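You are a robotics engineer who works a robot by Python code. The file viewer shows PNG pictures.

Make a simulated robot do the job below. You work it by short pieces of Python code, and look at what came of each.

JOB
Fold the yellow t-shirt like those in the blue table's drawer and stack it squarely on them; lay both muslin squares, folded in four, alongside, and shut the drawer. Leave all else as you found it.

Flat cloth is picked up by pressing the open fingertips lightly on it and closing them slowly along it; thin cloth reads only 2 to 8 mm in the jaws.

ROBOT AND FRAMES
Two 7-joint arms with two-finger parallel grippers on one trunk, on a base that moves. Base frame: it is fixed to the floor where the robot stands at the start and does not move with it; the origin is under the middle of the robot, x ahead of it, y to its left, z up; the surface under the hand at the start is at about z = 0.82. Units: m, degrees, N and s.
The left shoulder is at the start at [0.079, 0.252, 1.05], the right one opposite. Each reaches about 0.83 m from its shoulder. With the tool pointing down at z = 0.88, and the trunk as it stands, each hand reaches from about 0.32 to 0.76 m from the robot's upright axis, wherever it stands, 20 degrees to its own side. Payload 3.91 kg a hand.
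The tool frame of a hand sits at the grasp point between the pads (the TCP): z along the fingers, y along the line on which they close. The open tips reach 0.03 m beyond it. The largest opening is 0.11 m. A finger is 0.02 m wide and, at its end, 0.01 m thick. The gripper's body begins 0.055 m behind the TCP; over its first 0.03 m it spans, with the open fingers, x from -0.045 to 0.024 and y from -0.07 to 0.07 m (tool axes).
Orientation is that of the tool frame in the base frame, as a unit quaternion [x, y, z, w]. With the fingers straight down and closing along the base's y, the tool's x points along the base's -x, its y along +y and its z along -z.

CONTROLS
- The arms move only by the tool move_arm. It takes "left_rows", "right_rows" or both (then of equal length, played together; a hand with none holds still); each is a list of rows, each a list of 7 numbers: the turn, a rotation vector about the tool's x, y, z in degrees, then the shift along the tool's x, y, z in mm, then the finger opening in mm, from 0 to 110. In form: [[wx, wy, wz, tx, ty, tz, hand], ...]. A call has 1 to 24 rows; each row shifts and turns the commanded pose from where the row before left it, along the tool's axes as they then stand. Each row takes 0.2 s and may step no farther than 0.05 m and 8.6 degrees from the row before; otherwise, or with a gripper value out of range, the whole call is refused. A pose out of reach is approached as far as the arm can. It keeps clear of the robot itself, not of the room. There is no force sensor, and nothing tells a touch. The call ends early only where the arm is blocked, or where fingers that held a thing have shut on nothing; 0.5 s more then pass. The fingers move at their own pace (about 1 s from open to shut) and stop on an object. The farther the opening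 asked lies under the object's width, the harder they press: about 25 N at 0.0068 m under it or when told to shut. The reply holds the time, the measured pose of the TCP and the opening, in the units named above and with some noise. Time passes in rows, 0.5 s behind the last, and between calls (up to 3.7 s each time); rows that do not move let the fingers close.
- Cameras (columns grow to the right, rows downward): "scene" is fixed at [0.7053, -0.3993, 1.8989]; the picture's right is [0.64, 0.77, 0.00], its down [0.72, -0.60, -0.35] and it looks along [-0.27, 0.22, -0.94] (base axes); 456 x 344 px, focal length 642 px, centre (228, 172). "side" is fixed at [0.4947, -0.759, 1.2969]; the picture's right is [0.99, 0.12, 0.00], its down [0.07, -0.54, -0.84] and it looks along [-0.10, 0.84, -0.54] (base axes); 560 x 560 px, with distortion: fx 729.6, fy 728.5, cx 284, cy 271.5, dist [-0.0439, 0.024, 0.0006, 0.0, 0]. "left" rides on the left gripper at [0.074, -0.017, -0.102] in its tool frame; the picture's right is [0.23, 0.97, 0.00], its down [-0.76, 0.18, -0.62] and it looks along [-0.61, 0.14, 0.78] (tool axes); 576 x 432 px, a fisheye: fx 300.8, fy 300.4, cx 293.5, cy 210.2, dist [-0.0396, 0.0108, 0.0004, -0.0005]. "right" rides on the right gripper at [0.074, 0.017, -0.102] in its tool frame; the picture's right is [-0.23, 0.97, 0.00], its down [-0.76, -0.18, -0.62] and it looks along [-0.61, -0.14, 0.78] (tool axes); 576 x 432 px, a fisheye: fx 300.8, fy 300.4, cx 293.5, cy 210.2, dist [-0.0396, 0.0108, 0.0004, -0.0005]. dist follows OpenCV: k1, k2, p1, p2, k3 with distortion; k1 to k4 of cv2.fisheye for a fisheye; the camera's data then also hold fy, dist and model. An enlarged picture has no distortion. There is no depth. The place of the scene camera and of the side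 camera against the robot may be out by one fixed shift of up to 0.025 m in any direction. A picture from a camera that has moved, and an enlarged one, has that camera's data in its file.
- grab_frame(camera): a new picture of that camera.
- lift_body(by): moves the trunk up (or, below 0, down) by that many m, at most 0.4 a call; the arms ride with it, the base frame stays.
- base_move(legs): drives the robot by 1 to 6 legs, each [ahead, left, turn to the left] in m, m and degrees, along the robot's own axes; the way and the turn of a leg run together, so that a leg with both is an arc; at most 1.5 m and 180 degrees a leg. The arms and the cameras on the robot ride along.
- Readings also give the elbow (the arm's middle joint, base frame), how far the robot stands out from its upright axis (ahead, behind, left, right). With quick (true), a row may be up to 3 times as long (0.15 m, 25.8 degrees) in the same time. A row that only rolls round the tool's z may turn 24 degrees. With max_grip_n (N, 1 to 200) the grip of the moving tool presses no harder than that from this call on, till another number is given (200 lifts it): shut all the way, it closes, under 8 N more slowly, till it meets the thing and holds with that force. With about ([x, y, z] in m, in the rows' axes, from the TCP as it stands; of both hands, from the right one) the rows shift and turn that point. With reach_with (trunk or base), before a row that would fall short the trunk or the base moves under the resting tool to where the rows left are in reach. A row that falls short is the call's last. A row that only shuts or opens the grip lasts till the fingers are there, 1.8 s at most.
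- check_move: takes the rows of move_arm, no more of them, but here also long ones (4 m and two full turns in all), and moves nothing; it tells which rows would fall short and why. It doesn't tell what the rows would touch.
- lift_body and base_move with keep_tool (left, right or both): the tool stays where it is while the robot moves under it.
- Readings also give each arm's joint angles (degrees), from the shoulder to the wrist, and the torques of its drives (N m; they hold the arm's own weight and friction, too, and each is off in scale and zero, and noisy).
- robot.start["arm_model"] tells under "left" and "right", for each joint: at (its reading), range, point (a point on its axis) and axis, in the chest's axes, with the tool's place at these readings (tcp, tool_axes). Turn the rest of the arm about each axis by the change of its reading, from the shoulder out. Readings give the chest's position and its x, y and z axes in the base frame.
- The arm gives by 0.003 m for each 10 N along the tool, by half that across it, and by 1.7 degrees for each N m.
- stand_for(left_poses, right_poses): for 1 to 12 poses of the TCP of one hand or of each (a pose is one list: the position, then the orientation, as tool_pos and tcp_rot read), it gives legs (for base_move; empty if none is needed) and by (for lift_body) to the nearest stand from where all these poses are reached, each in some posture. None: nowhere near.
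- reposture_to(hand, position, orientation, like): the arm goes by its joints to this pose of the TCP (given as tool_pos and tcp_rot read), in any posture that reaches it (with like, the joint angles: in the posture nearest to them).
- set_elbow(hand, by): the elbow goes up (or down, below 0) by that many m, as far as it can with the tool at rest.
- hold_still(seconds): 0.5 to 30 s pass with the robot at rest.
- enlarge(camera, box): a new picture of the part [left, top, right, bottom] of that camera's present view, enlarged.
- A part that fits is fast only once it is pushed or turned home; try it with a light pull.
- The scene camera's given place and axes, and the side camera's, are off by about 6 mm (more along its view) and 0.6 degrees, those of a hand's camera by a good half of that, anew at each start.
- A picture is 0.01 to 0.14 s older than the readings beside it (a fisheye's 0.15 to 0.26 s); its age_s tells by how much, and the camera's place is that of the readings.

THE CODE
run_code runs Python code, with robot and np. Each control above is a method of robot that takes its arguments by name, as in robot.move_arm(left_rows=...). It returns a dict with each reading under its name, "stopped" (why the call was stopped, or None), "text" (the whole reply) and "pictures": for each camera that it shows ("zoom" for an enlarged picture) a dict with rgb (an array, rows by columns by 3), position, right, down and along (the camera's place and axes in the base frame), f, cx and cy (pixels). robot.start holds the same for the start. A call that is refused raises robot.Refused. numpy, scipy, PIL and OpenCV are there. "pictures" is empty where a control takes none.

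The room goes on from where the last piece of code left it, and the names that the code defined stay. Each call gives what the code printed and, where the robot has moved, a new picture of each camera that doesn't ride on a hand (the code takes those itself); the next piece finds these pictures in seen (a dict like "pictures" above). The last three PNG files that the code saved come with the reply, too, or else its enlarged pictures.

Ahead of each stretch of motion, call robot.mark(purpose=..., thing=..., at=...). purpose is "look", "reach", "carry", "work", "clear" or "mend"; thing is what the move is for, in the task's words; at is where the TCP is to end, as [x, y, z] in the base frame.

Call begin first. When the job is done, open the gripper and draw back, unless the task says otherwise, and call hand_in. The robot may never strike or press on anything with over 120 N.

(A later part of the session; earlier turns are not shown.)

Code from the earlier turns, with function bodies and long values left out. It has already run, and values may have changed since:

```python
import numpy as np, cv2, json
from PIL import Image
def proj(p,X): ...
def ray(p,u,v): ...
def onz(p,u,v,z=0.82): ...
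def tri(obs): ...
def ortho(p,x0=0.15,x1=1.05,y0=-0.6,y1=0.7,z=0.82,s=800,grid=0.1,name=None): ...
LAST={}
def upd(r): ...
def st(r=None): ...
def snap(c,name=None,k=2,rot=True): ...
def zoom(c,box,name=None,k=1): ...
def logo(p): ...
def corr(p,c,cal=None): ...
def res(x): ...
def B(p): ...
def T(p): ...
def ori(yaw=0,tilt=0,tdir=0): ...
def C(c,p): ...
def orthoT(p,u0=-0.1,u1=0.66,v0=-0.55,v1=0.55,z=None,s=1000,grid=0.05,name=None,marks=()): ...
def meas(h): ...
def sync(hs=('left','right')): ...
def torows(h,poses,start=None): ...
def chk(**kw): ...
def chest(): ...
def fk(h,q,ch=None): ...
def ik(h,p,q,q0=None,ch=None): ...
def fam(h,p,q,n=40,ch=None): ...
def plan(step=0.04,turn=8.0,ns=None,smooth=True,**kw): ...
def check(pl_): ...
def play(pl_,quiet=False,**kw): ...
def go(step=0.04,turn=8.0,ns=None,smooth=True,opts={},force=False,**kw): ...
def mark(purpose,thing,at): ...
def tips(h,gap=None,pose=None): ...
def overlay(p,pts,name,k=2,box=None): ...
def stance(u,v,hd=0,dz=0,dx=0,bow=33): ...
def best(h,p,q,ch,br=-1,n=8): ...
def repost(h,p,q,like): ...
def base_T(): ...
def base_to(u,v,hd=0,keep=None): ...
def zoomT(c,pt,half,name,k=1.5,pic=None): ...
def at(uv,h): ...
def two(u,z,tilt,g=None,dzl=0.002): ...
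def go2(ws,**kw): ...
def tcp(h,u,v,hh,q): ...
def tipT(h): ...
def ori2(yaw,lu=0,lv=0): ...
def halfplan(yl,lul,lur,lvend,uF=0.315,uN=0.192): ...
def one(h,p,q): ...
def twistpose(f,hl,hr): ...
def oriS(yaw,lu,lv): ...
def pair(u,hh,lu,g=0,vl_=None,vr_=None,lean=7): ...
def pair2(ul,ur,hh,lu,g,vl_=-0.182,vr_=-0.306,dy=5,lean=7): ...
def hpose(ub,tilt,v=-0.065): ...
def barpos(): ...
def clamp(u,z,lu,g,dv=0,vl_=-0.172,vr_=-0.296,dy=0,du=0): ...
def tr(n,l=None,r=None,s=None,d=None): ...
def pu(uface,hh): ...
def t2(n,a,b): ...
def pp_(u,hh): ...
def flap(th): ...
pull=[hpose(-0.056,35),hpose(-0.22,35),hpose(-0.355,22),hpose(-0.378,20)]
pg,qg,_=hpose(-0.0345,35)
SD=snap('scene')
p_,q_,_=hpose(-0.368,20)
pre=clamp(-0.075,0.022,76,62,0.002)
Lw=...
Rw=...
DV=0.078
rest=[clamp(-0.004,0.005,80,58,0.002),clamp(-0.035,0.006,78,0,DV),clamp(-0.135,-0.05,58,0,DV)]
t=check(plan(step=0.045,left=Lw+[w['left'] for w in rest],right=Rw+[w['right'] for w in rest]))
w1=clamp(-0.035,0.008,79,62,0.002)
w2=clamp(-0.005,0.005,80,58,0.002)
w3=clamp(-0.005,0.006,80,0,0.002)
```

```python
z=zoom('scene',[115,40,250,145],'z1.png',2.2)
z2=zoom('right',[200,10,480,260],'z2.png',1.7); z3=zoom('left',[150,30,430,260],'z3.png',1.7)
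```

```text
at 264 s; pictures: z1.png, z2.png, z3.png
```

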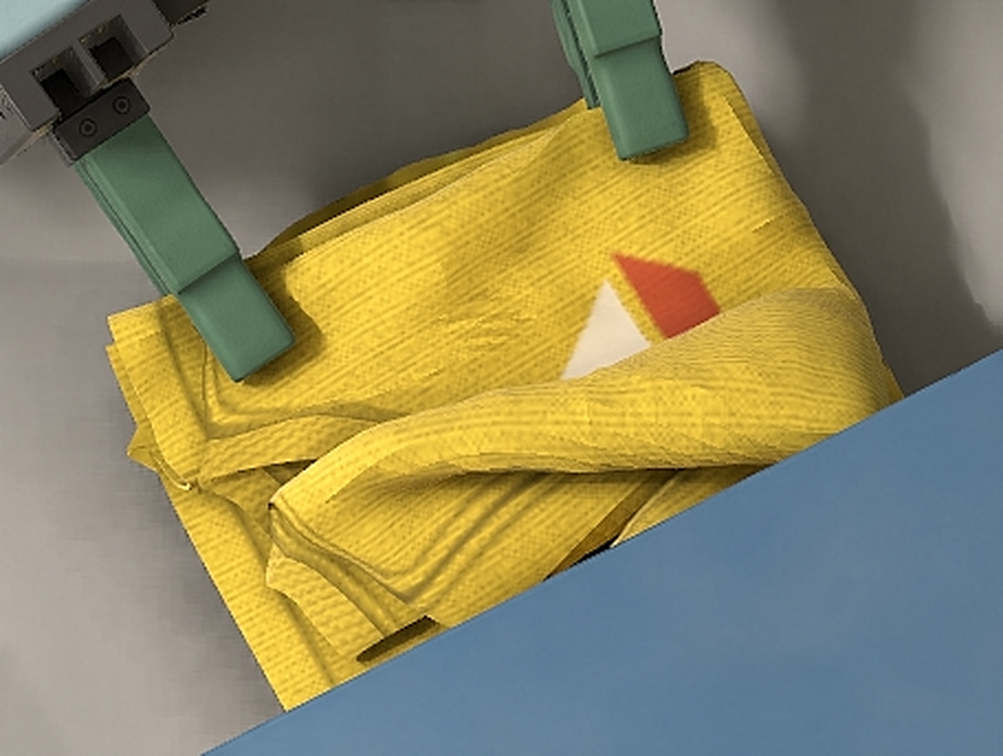

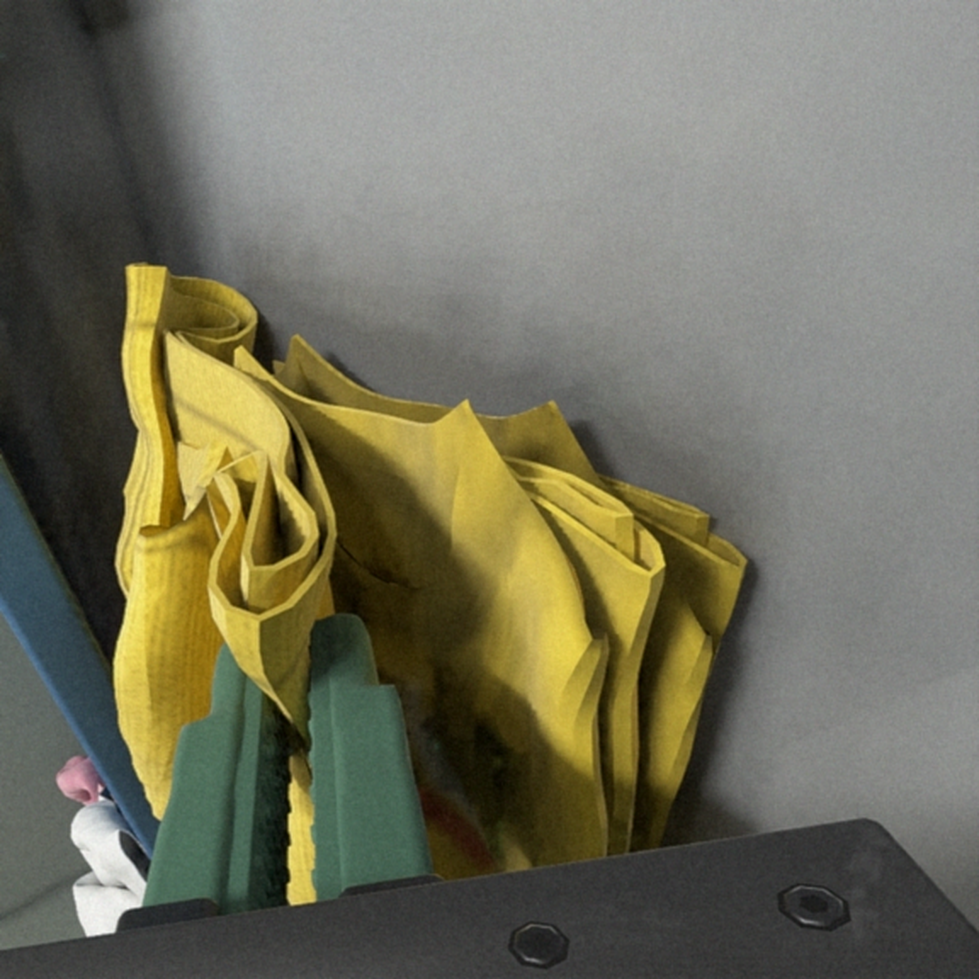

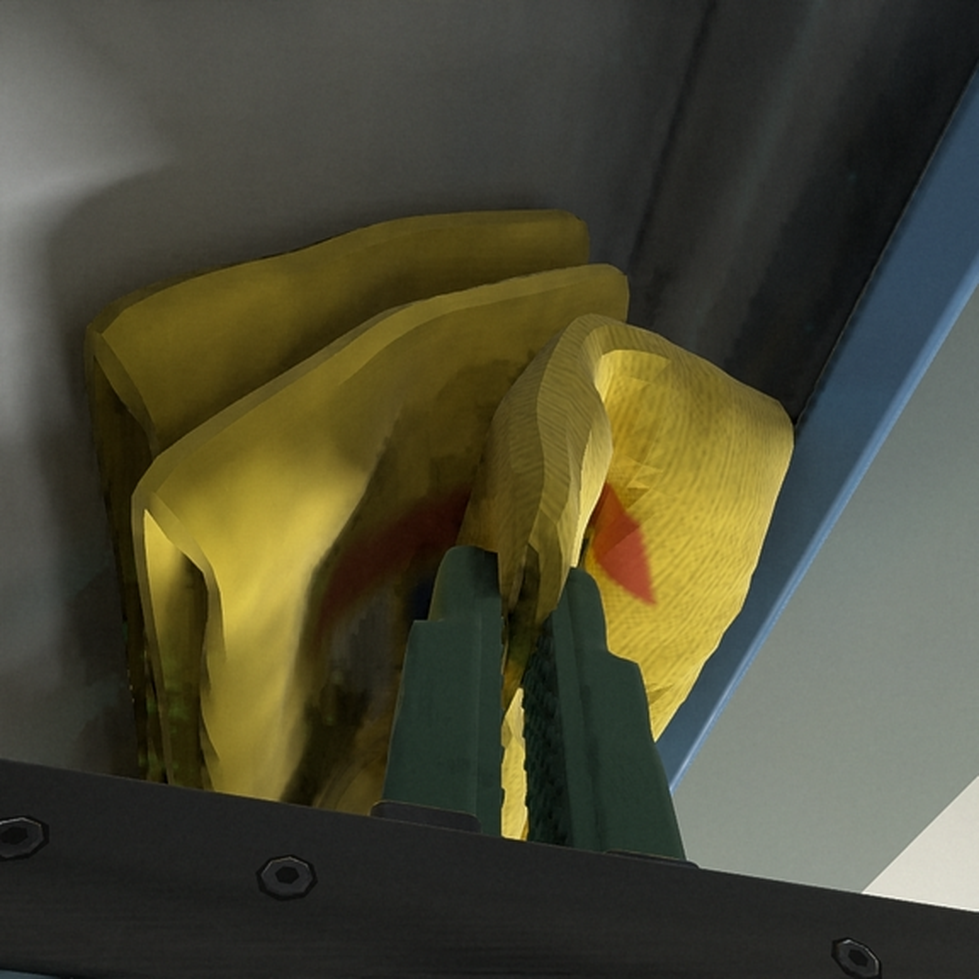

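```python
go2([clamp(-0.145,-0.049,61,0,DV)],step=0.006)
z=zoom('scene',[105,35,250,145],'z1.png',2.2); zs_=zoom('side',[0,250,200,420],'z4.png',1.6)
z2=zoom('right',[200,10,480,260],'z2.png',1.5); z3=zoom('left',[150,30,430,260],'z3.png',1.5)
Image.fromarray(np.hstack([z2['rgb'],z3['rgb']])).resize((1600,800),Image.LANCZOS).save('z2.png')
import os; os.remove('z3.png')
```

```text
left at [-0.1687 -0.09    0.7897] err mm [ 2.3 -0.2 -0.5] deg 0.2 gap 0.0072 q [99.0, 26.0, -124.0, 111.0, -7.0, -76.0, 31.0] elb [-0.32  0.19  1.05]
right at [-0.1691 -0.223   0.7865] err mm [ 1.9 -0.8 -0.6] deg 0.2 gap 0.0068 q [95.0, 20.0, -118.0, 106.0, -5.0, -78.0, 27.0] elb [-0.32 -0.52  1.03]
at 266 s; pictures: scene, side, z1.png, z4.png, z2.png
```

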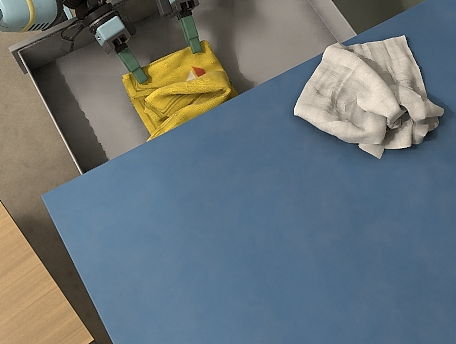

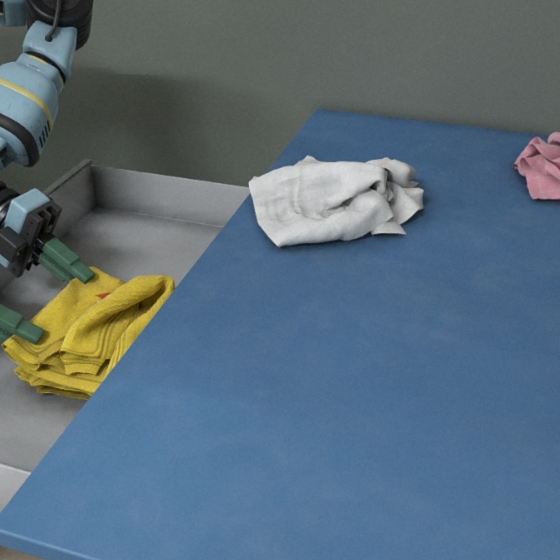

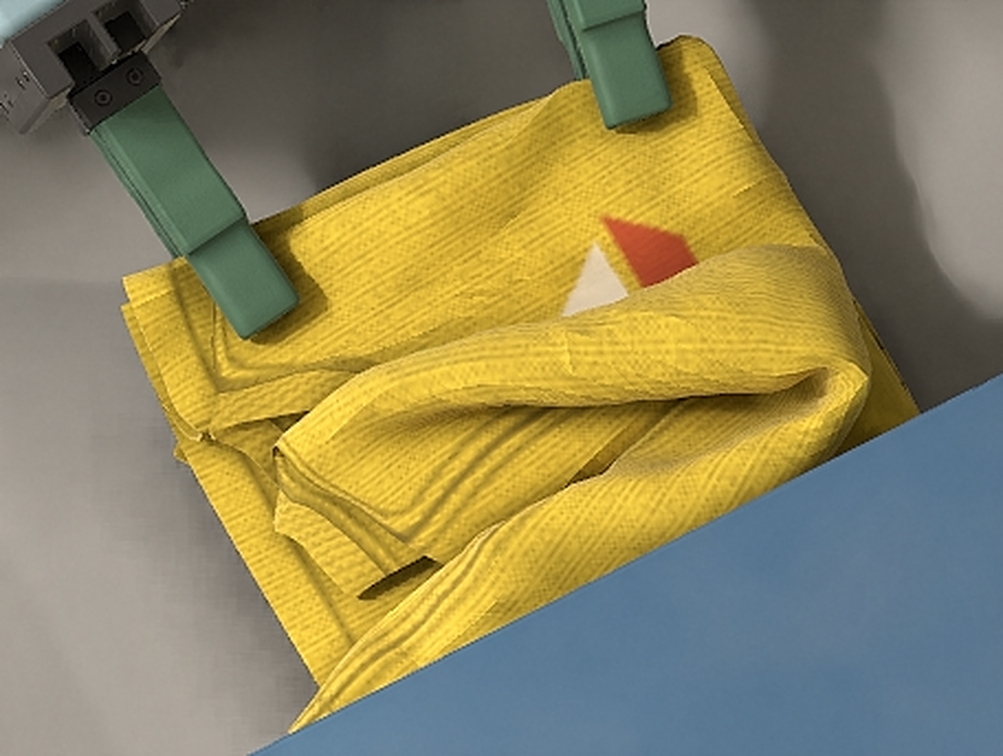

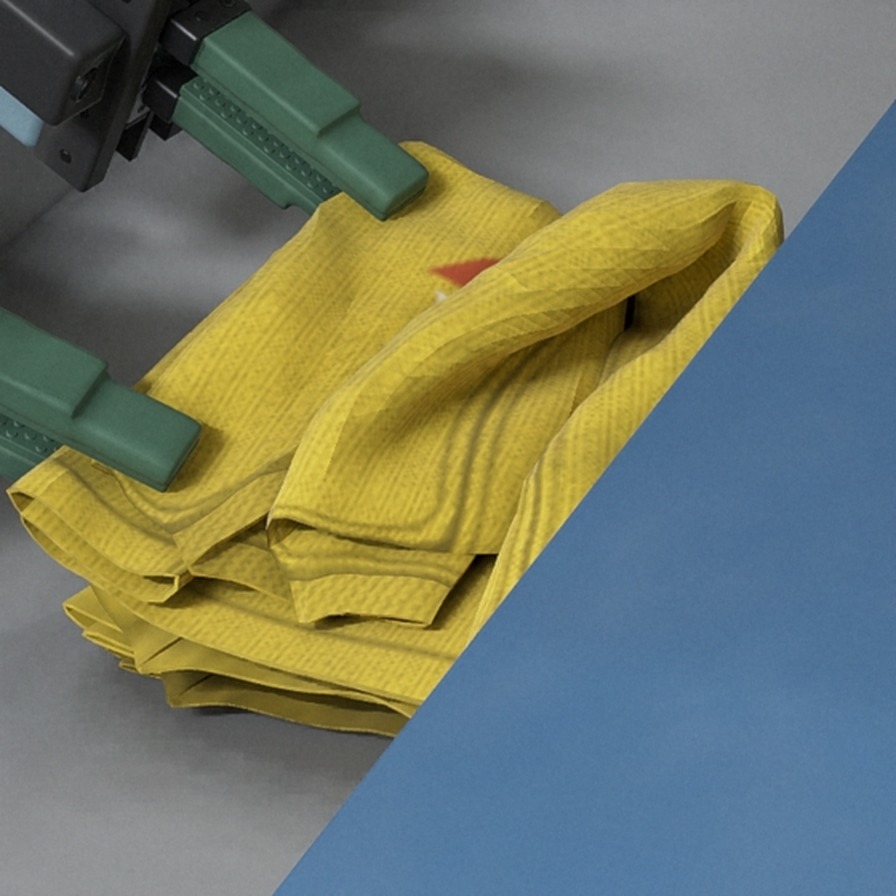

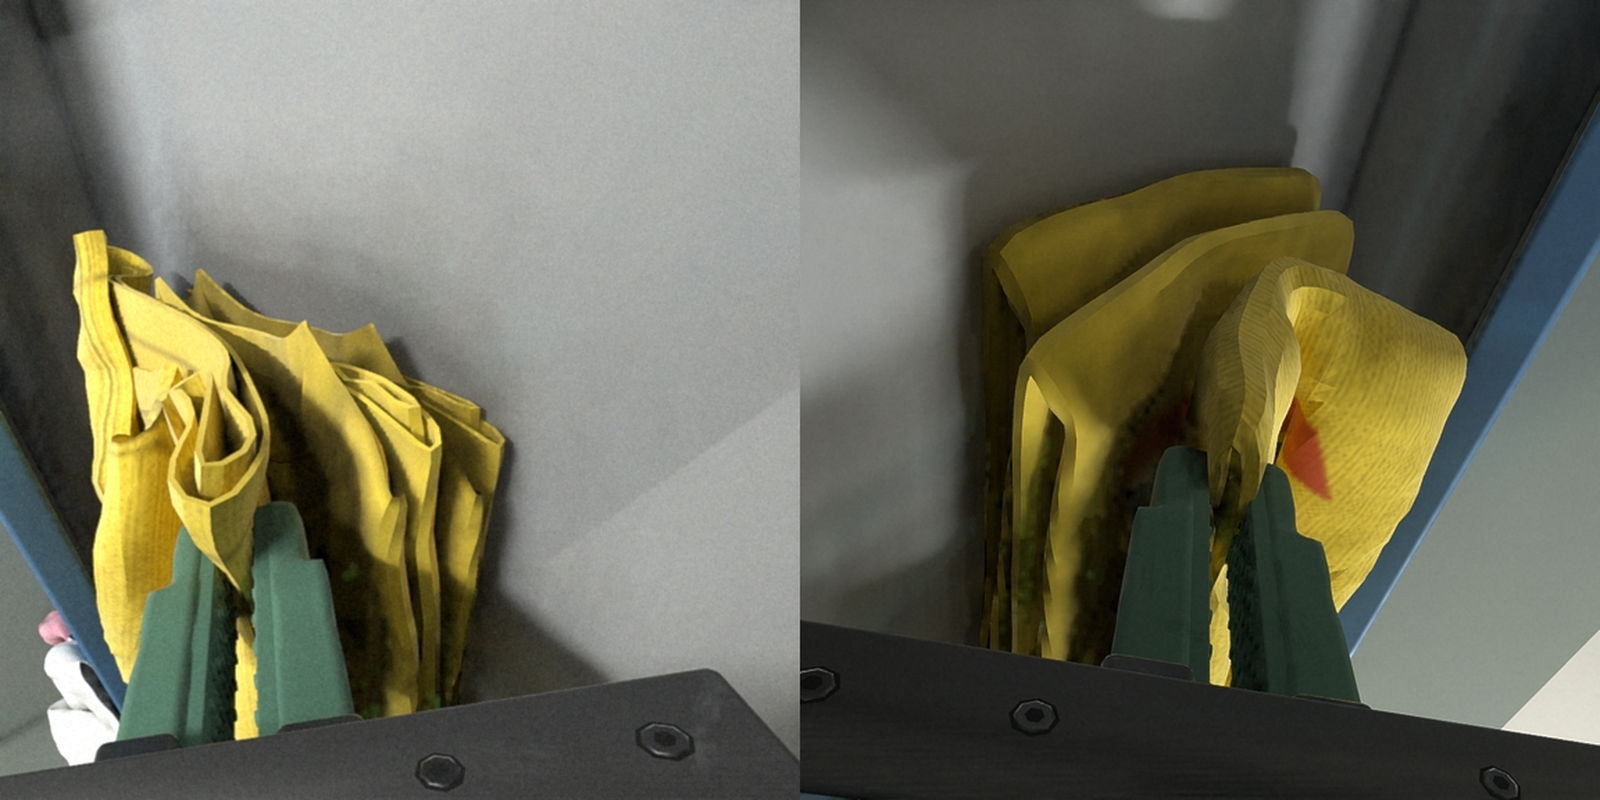

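```python
mark('clear','yellow t-shirt',clamp(-0.18,0.05,35,30,DV)['left'][0])
ws=[clamp(-0.146,-0.043,58,24,DV),clamp(-0.176,-0.033,50,26,DV),clamp(-0.192,0.0,42,28,DV)]
q=ori(0,10)
Lw=[w['left'] for w in ws]+[(tcp('left',-0.15,-0.135,0.035,ori(-40,18)),ori(-40,18),70)]
Rw=[w['right'] for w in ws]+[(tcp('right',-0.15,-0.33,0.06,ori(90,15)),ori(90,15),34)]
go(step=[0.01,0.012,0.025,0.04],ns=[2,0,0,0],left=Lw,right=Rw)
z=zoom('scene',[105,35,250,145],'z1.png',2.2)
PL7=snap('left','l.png'); PR7=snap('right','r.png')
```

```text
left at [-0.1573 -0.1354  0.8875] err mm [ 2.  -0.4 -0.8] deg 0.6 gap 0.0698 q [108.0, 21.0, -96.0, 100.0, 64.0, -81.0, 43.0] elb [-0.29  0.16  1.11]
right at [-0.1562 -0.3303  0.91  ] err mm [ 1.6 -0.3 -0.7] deg 0.4 gap 0.0338 q [116.0, 37.0, -101.0, 108.0, 73.0, -75.0, -15.0] elb [-0.33 -0.61  1.15]
at 270 s; pictures: scene, side, z1.png, l.png, r.png
```

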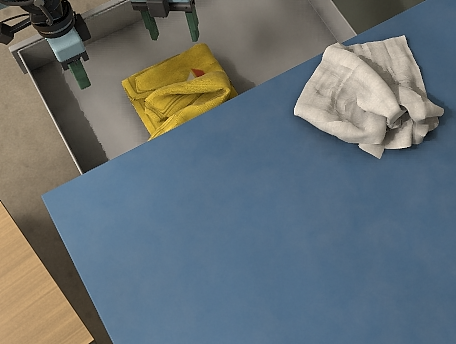

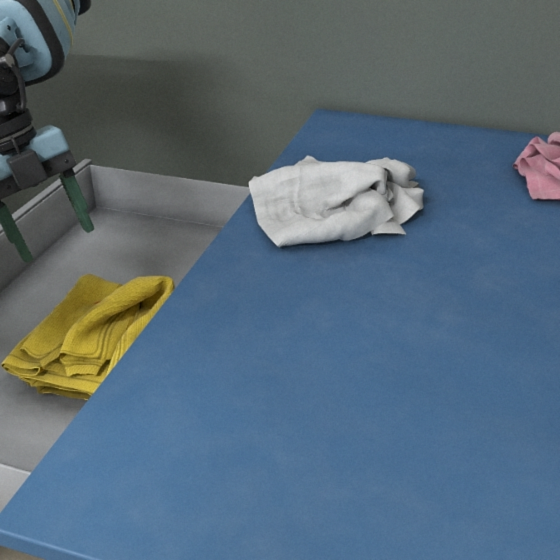

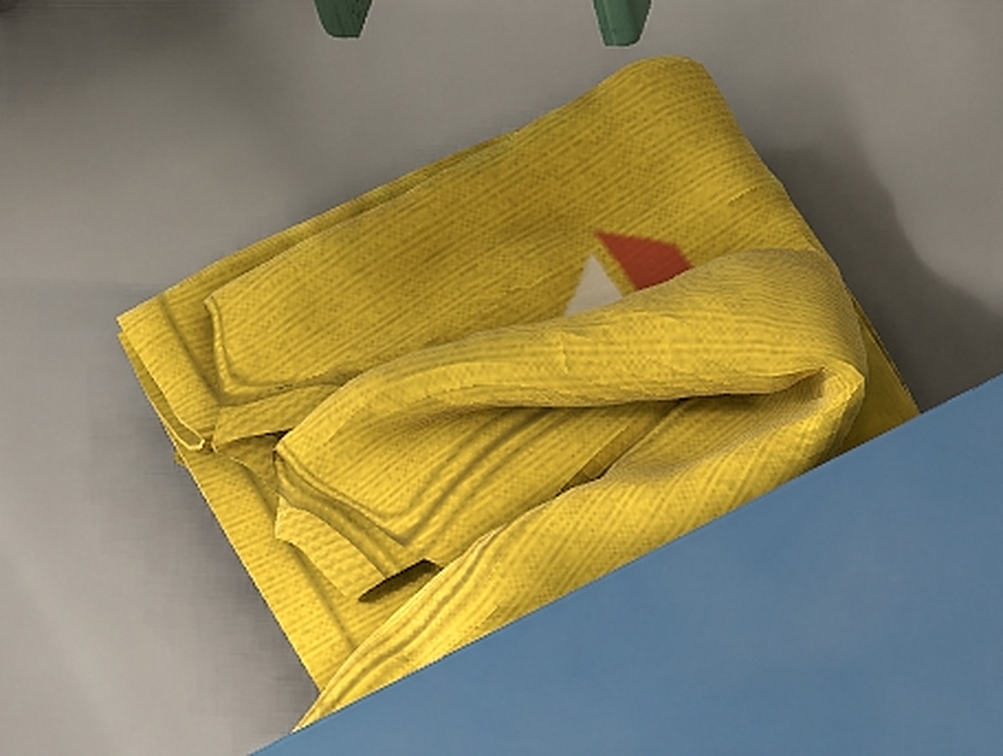

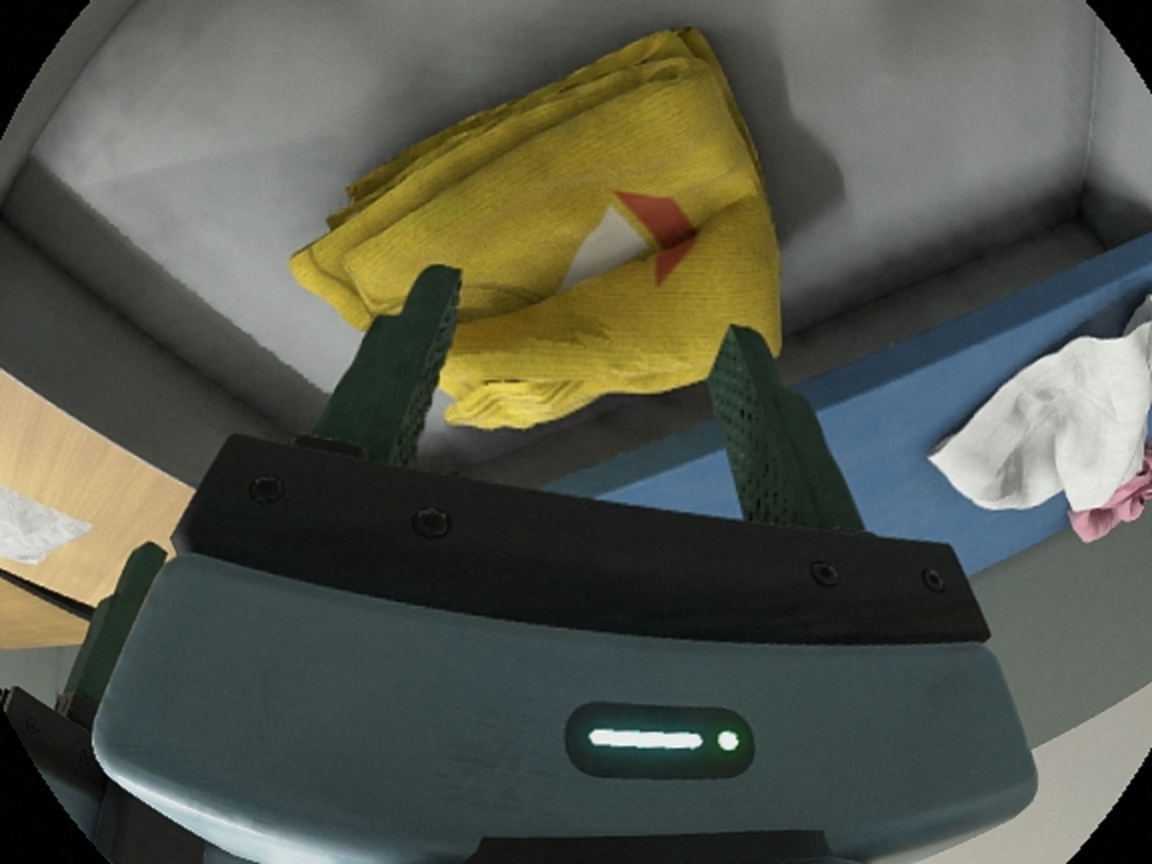

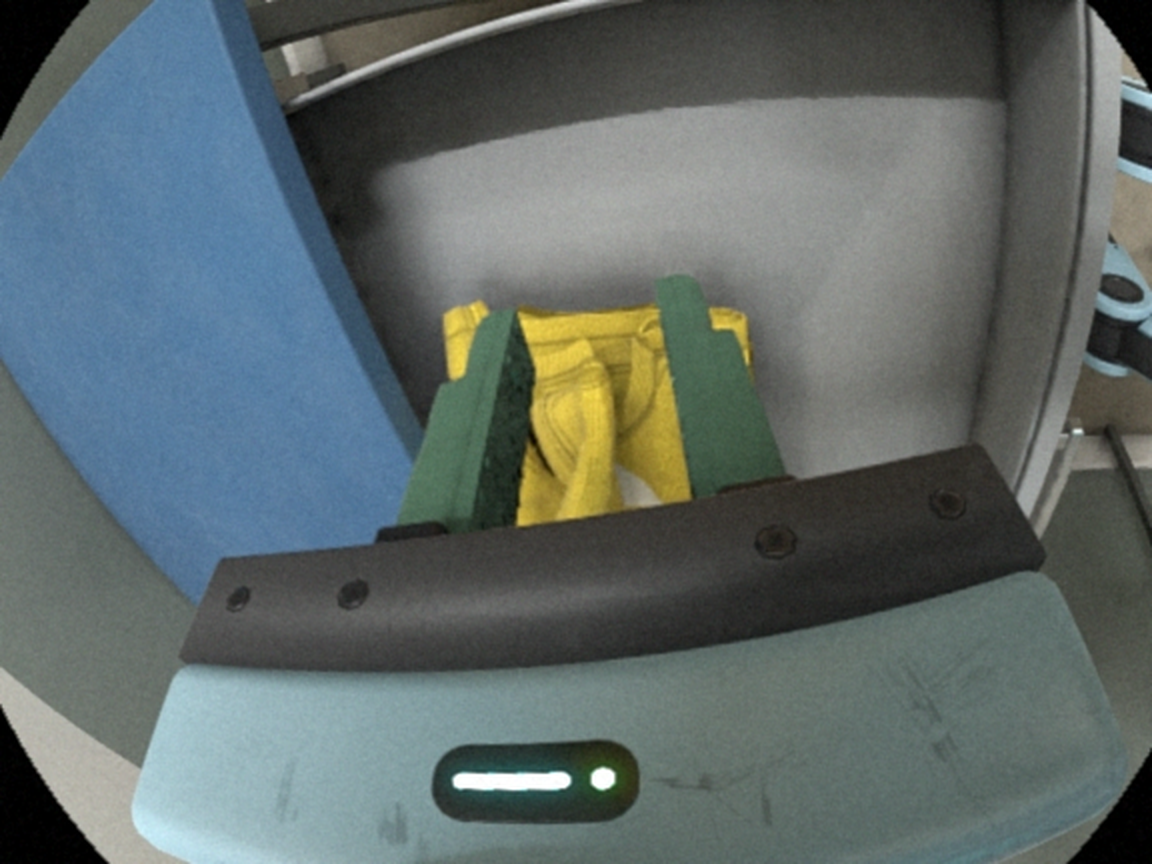

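```python
q=ori(0,6)
mark('mend','yellow t-shirt: bring the pile clear of the table edge',tcp('left',-0.225,-0.158,-0.079,q))
go(step=[0.04,0.015],left=[(tcp('left',-0.136,-0.158,-0.035,q),q,80),(tcp('left',-0.136,-0.158,-0.078,q),q,80)])
print(tipT('left'))
PL7=snap('left','l.png'); PR7=snap('right','r.png')
```

```text
left at [-0.1374 -0.158   0.7771] err mm [ 1.7 -0.   0.5] deg 0.1 gap 0.0799 q [94.0, 11.0, -92.0, 75.0, 66.0, -77.0, 68.0] elb [-0.3   0.11  1.03]
[-0.13431757 -0.15805405 -0.07754253]
at 273 s; pictures: scene, side, l.png, r.png
```

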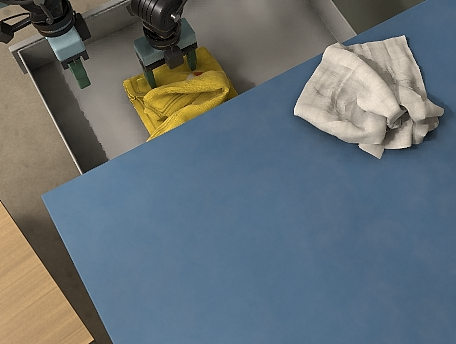

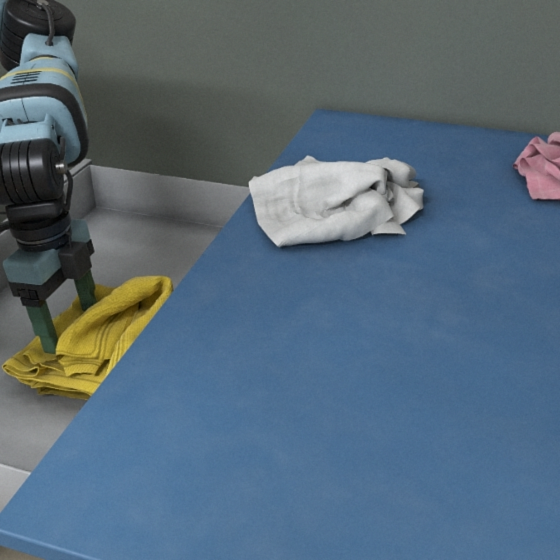

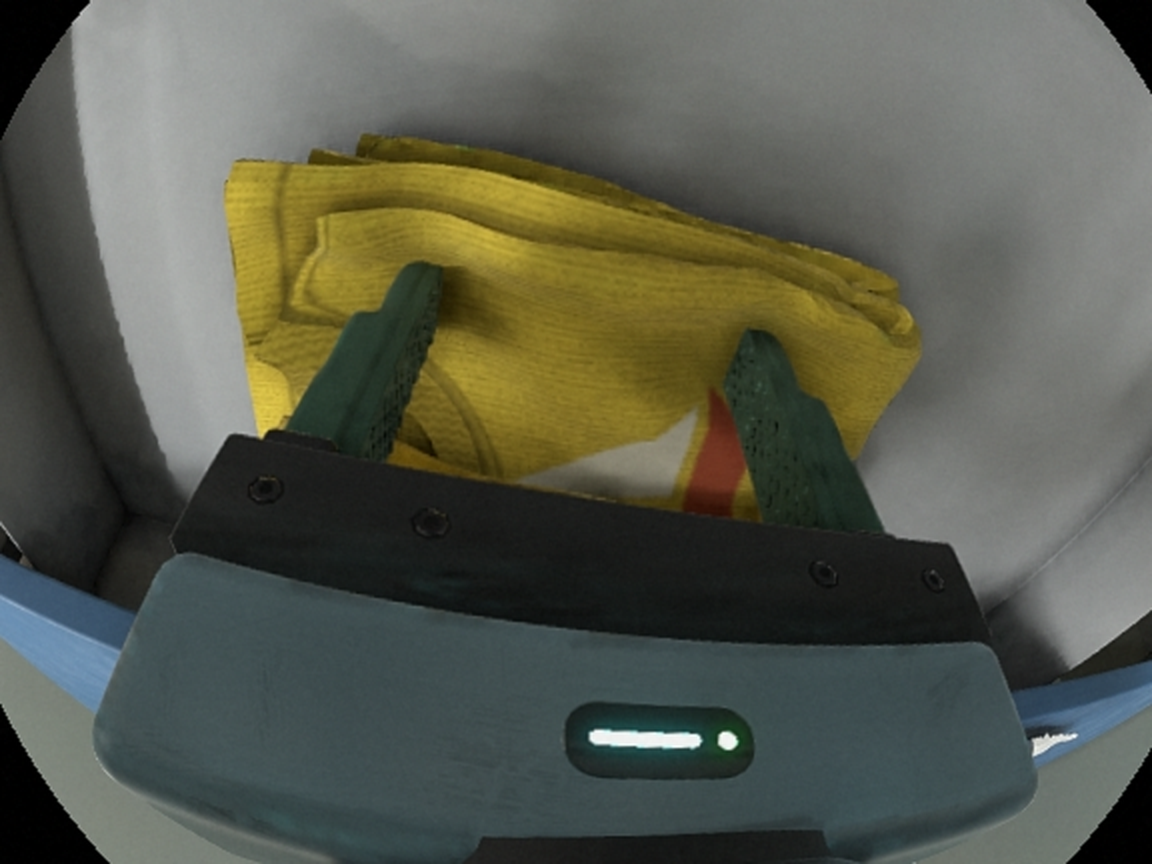

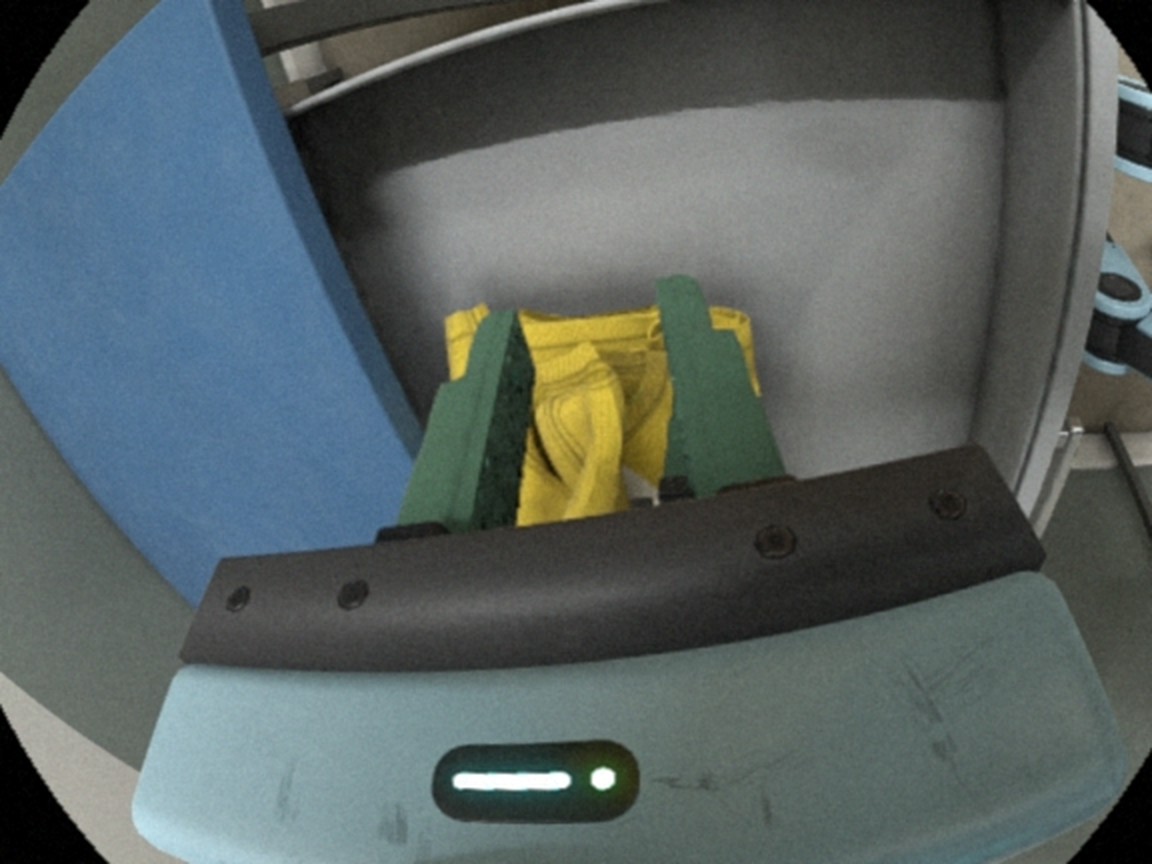

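```python
go(step=0.008,left=[(tcp('left',-0.136,-0.158,-0.0815,q),q,80),(tcp('left',-0.166,-0.158,-0.0815,q),q,80)],smooth=False)
print(tipT('left'))
PL7=snap('left','l.png')
```

```text
left at [-0.1665 -0.1581  0.7744] err mm [ 2.6 -0.1  1.3] deg 0.3 gap 0.0799 q [94.0, 13.0, -94.0, 83.0, 64.0, -77.0, 73.0] elb [-0.31  0.12  1.03]
[-0.16328386 -0.15816069 -0.08022304]
at 277 s; pictures: scene, side, l.png
```

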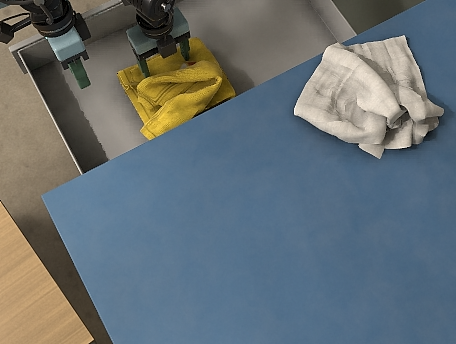

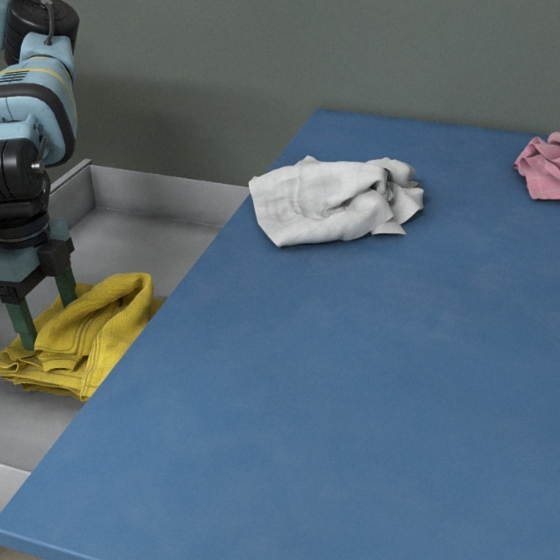

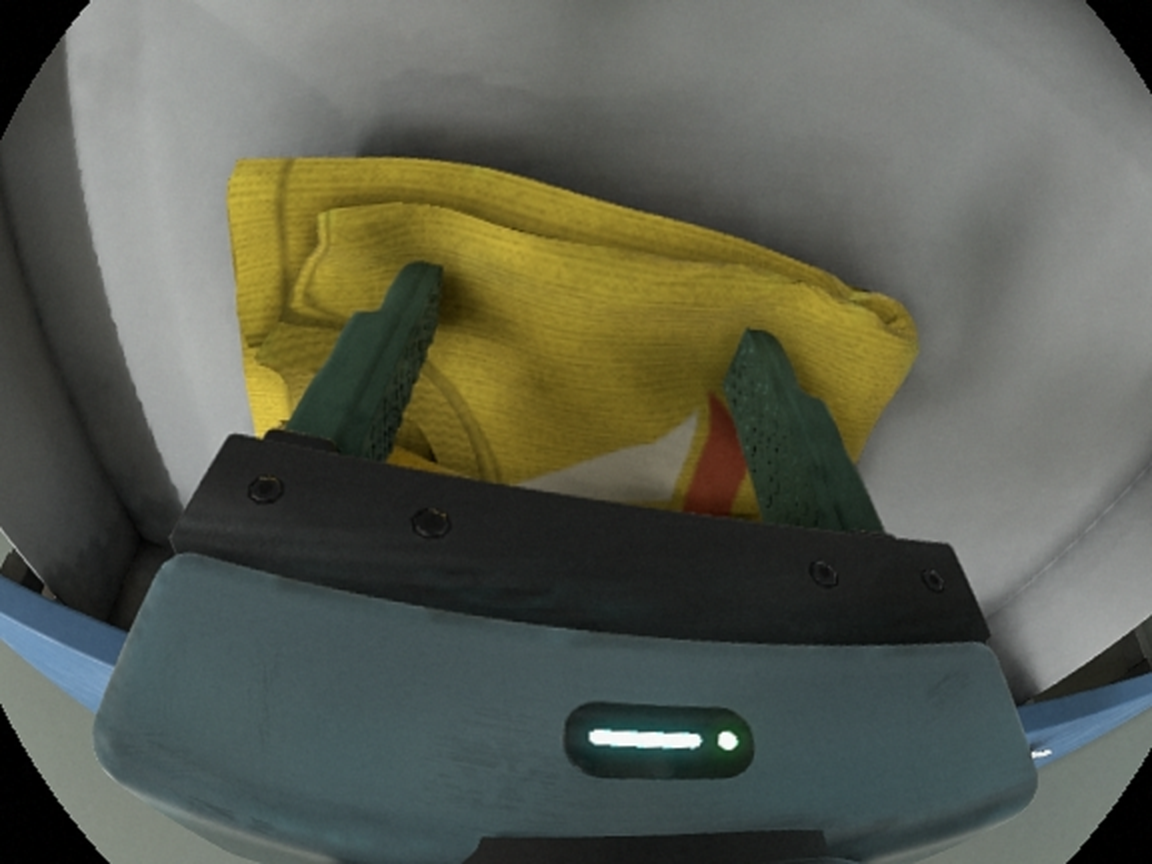

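```python
z=zoom('side',[0,250,180,420],'z1.png',1.8); z2=zoom('right',[200,120,420,280],'z2.png',1.6); z3=zoom('scene',[105,30,250,145],'z3.png',2.2)
```

```text
at 282 s; pictures: z1.png, z2.png, z3.png
```

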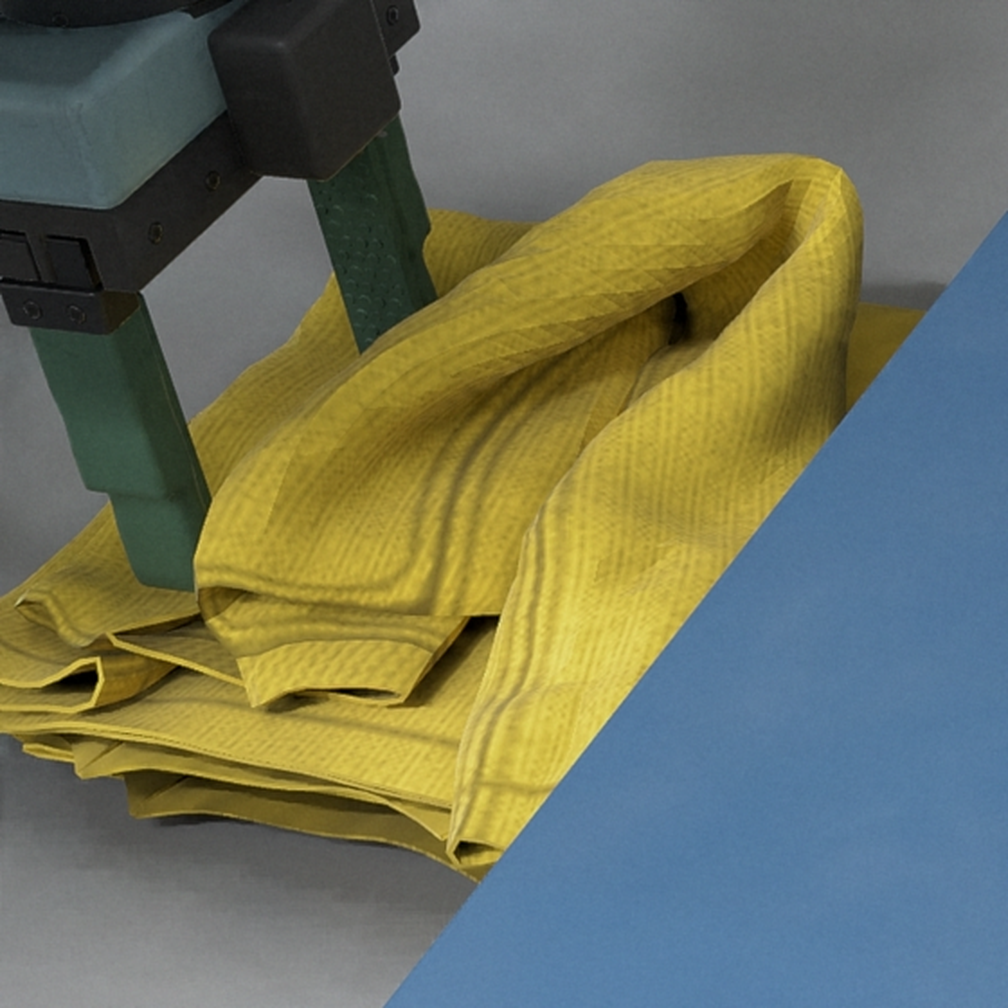

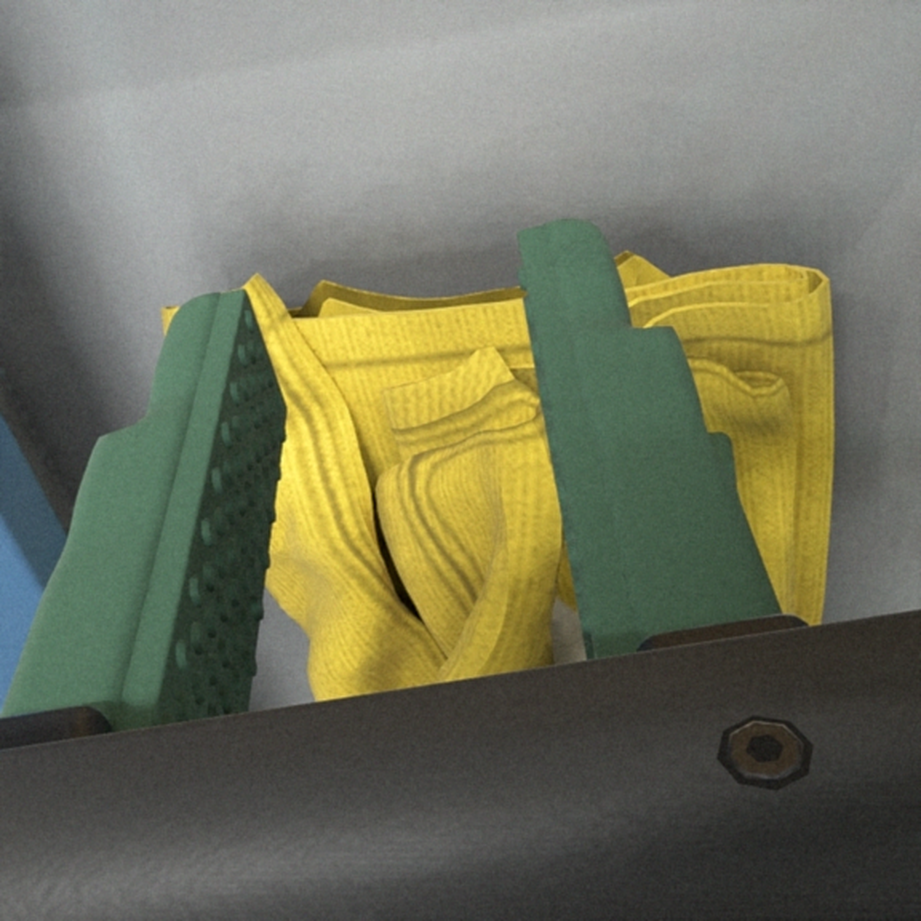

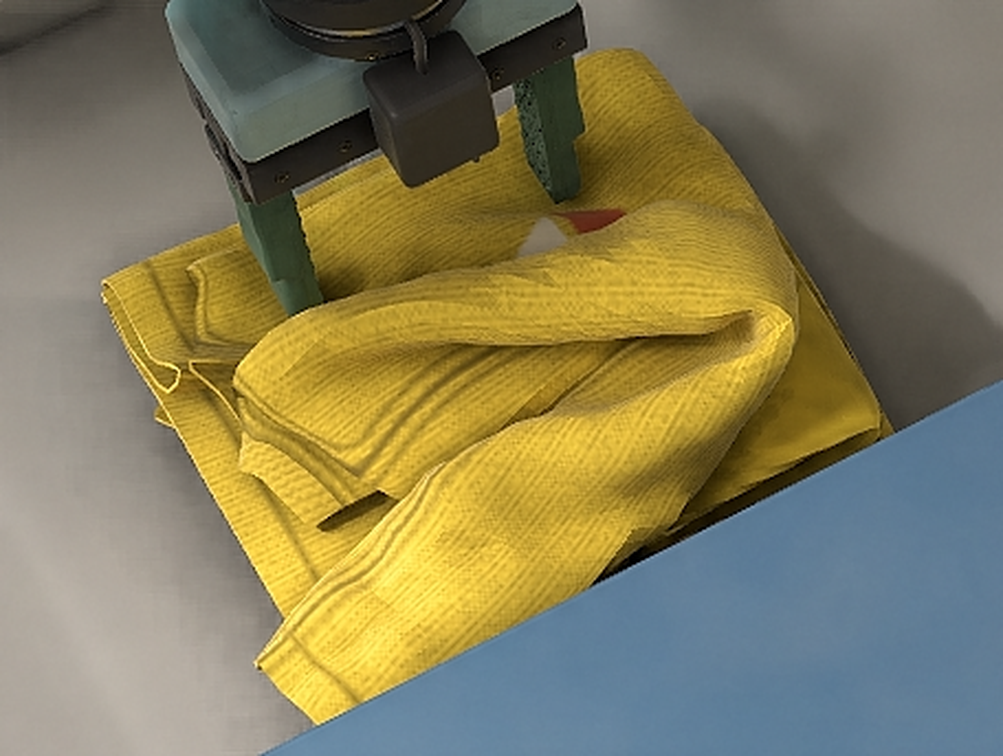

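```python
orthoT(C('scene',z3),-0.24,0.0,-0.30,-0.03,s=3000,z=0.745,grid=0.02,name='o1.png')
zs=C('scene',z3); zd=C('side',z); zr=C('right',z2)
for k,o in {'top model near collar tip':[(zs,156/2.2,417/2.2),(zr,630/1.6,252/1.6)],
            'bottom model far collar tip?':[(zd,130/1.8,815/1.8),(zr,630/1.6,252/1.6)],
            'near hem':[(zs,102/2.2,288/2.2),(zr,826/1.6,275/1.6)],
            'flap corner':[(zs,256/2.2,663/2.2),(zd,448/1.8,852/1.8),(zr,256/1.6,274/1.6)],
            'shoulder':[(zs,236/2.2,382/2.2),(zd,200/1.8,590/1.8)],
            'collar tip':[(zs,239/2.2,472/2.2),(zd,253/1.8,706/1.8),(zr,490/1.6,349/1.6)],
            'foldend corner':[(zs,790/2.2,325/2.2),(zd,840/1.8,170/1.8)]}.items():
    x=tri(o); print(k,np.round(T(x[0]),4),np.round(x[1],4))
print(T(onz(zd,130/1.8,815/1.8,0.715)),T(onz(zd,77/1.8,775/1.8,0.73)),T(onz(zd,25/1.8,750/1.8,0.74)))
```

```text
top model near collar tip [-0.1538 -0.2622  0.7381] [0.0007 0.0007]
bottom model far collar tip? [-0.1519 -0.2545  0.72  ] [0.0025 0.0025]
near hem [-0.1991 -0.2569  0.7461] [0.0017 0.0017]
flap corner [-0.0579 -0.2746  0.7514] [0.001  0.0017 0.0022]
shoulder [-0.1342 -0.2402  0.772 ] [0.0005 0.0005]
collar tip [-0.1176 -0.2495  0.754 ] [0.0024 0.0021 0.0034]
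foldend corner [-0.0557 -0.0922  0.7994] [0.0012 0.0012]
[-0.15577833 -0.25323718  0.715     ] [-0.16134848 -0.25921569  0.73      ] [-0.16782295 -0.26480696  0.74      ]
at 282 s; pictures: o1.png
```

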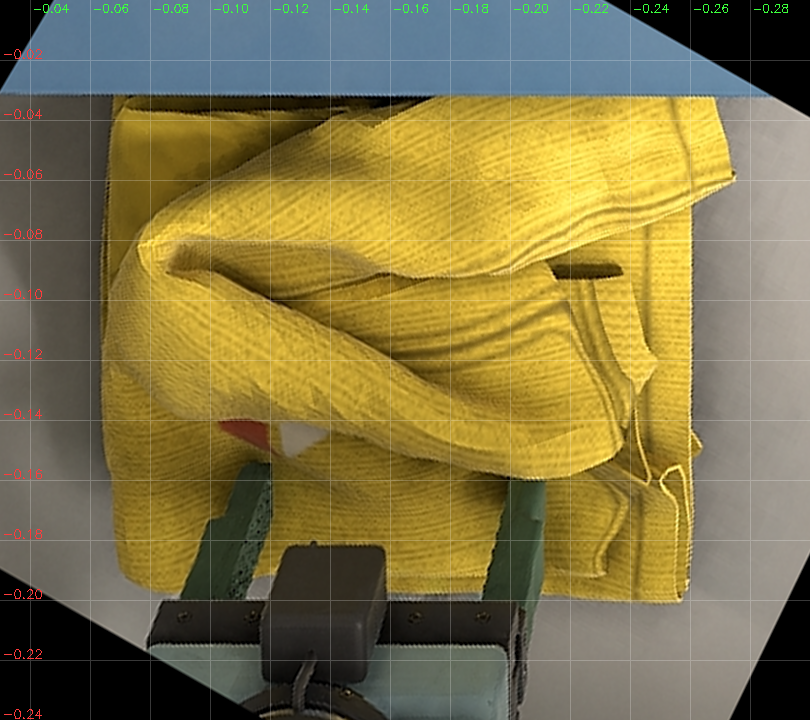

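```python
go(step=0.007,left=[(tcp('left',-0.186,-0.158,-0.082,q),q,80)])
qr=oriS(90,8,6)
mark('mend','yellow t-shirt: turn the shoulder back',tcp('right',-0.155,-0.222,-0.058,qr))
go(step=[0.015,0.035,0.035],left=[(tcp('left',-0.188,-0.158,-0.045,q),q,80),(tcp('left',-0.19,-0.09,0.02,ori(-35,8)),ori(-35,8),60),(tcp('left',-0.15,-0.01,0.04,oriS(-80,8,-8)),oriS(-80,8,-8),50)],
   right=[(None,None,None),(tcp('right',-0.152,-0.30,0.04,qr),qr,40),(tcp('right',-0.153,-0.235,0.0,qr),qr,40)])
PL7=snap('left','l.png'); PR7=snap('right','r.png'); z=zoom('side',[0,250,180,420],'z1.png',1.8)
```

```text
left at [-0.1862 -0.1586  0.7736] err mm [ 3.  -0.6  1. ] deg 0.3 gap 0.0799 q [94.0, 15.0, -94.0, 88.0, 63.0, -78.0, 77.0] elb [-0.31  0.13  1.03]
left at [-0.1522 -0.0053  0.8934] err mm [ 2.   0.5 -0.8] deg 0.5 gap 0.05 q [108.0, 43.0, -93.0, 104.0, 80.0, -73.0, -18.0] elb [-0.35  0.28  1.12]
right at [-0.1558 -0.2383  0.8504] err mm [ 1.4 -0.1 -0.8] deg 0.2 gap 0.04 q [109.0, 23.0, -101.0, 94.0, 77.0, -69.0, -16.0] elb [-0.3  -0.53  1.11]
at 290 s; pictures: scene, side, l.png, r.png, z1.png
```

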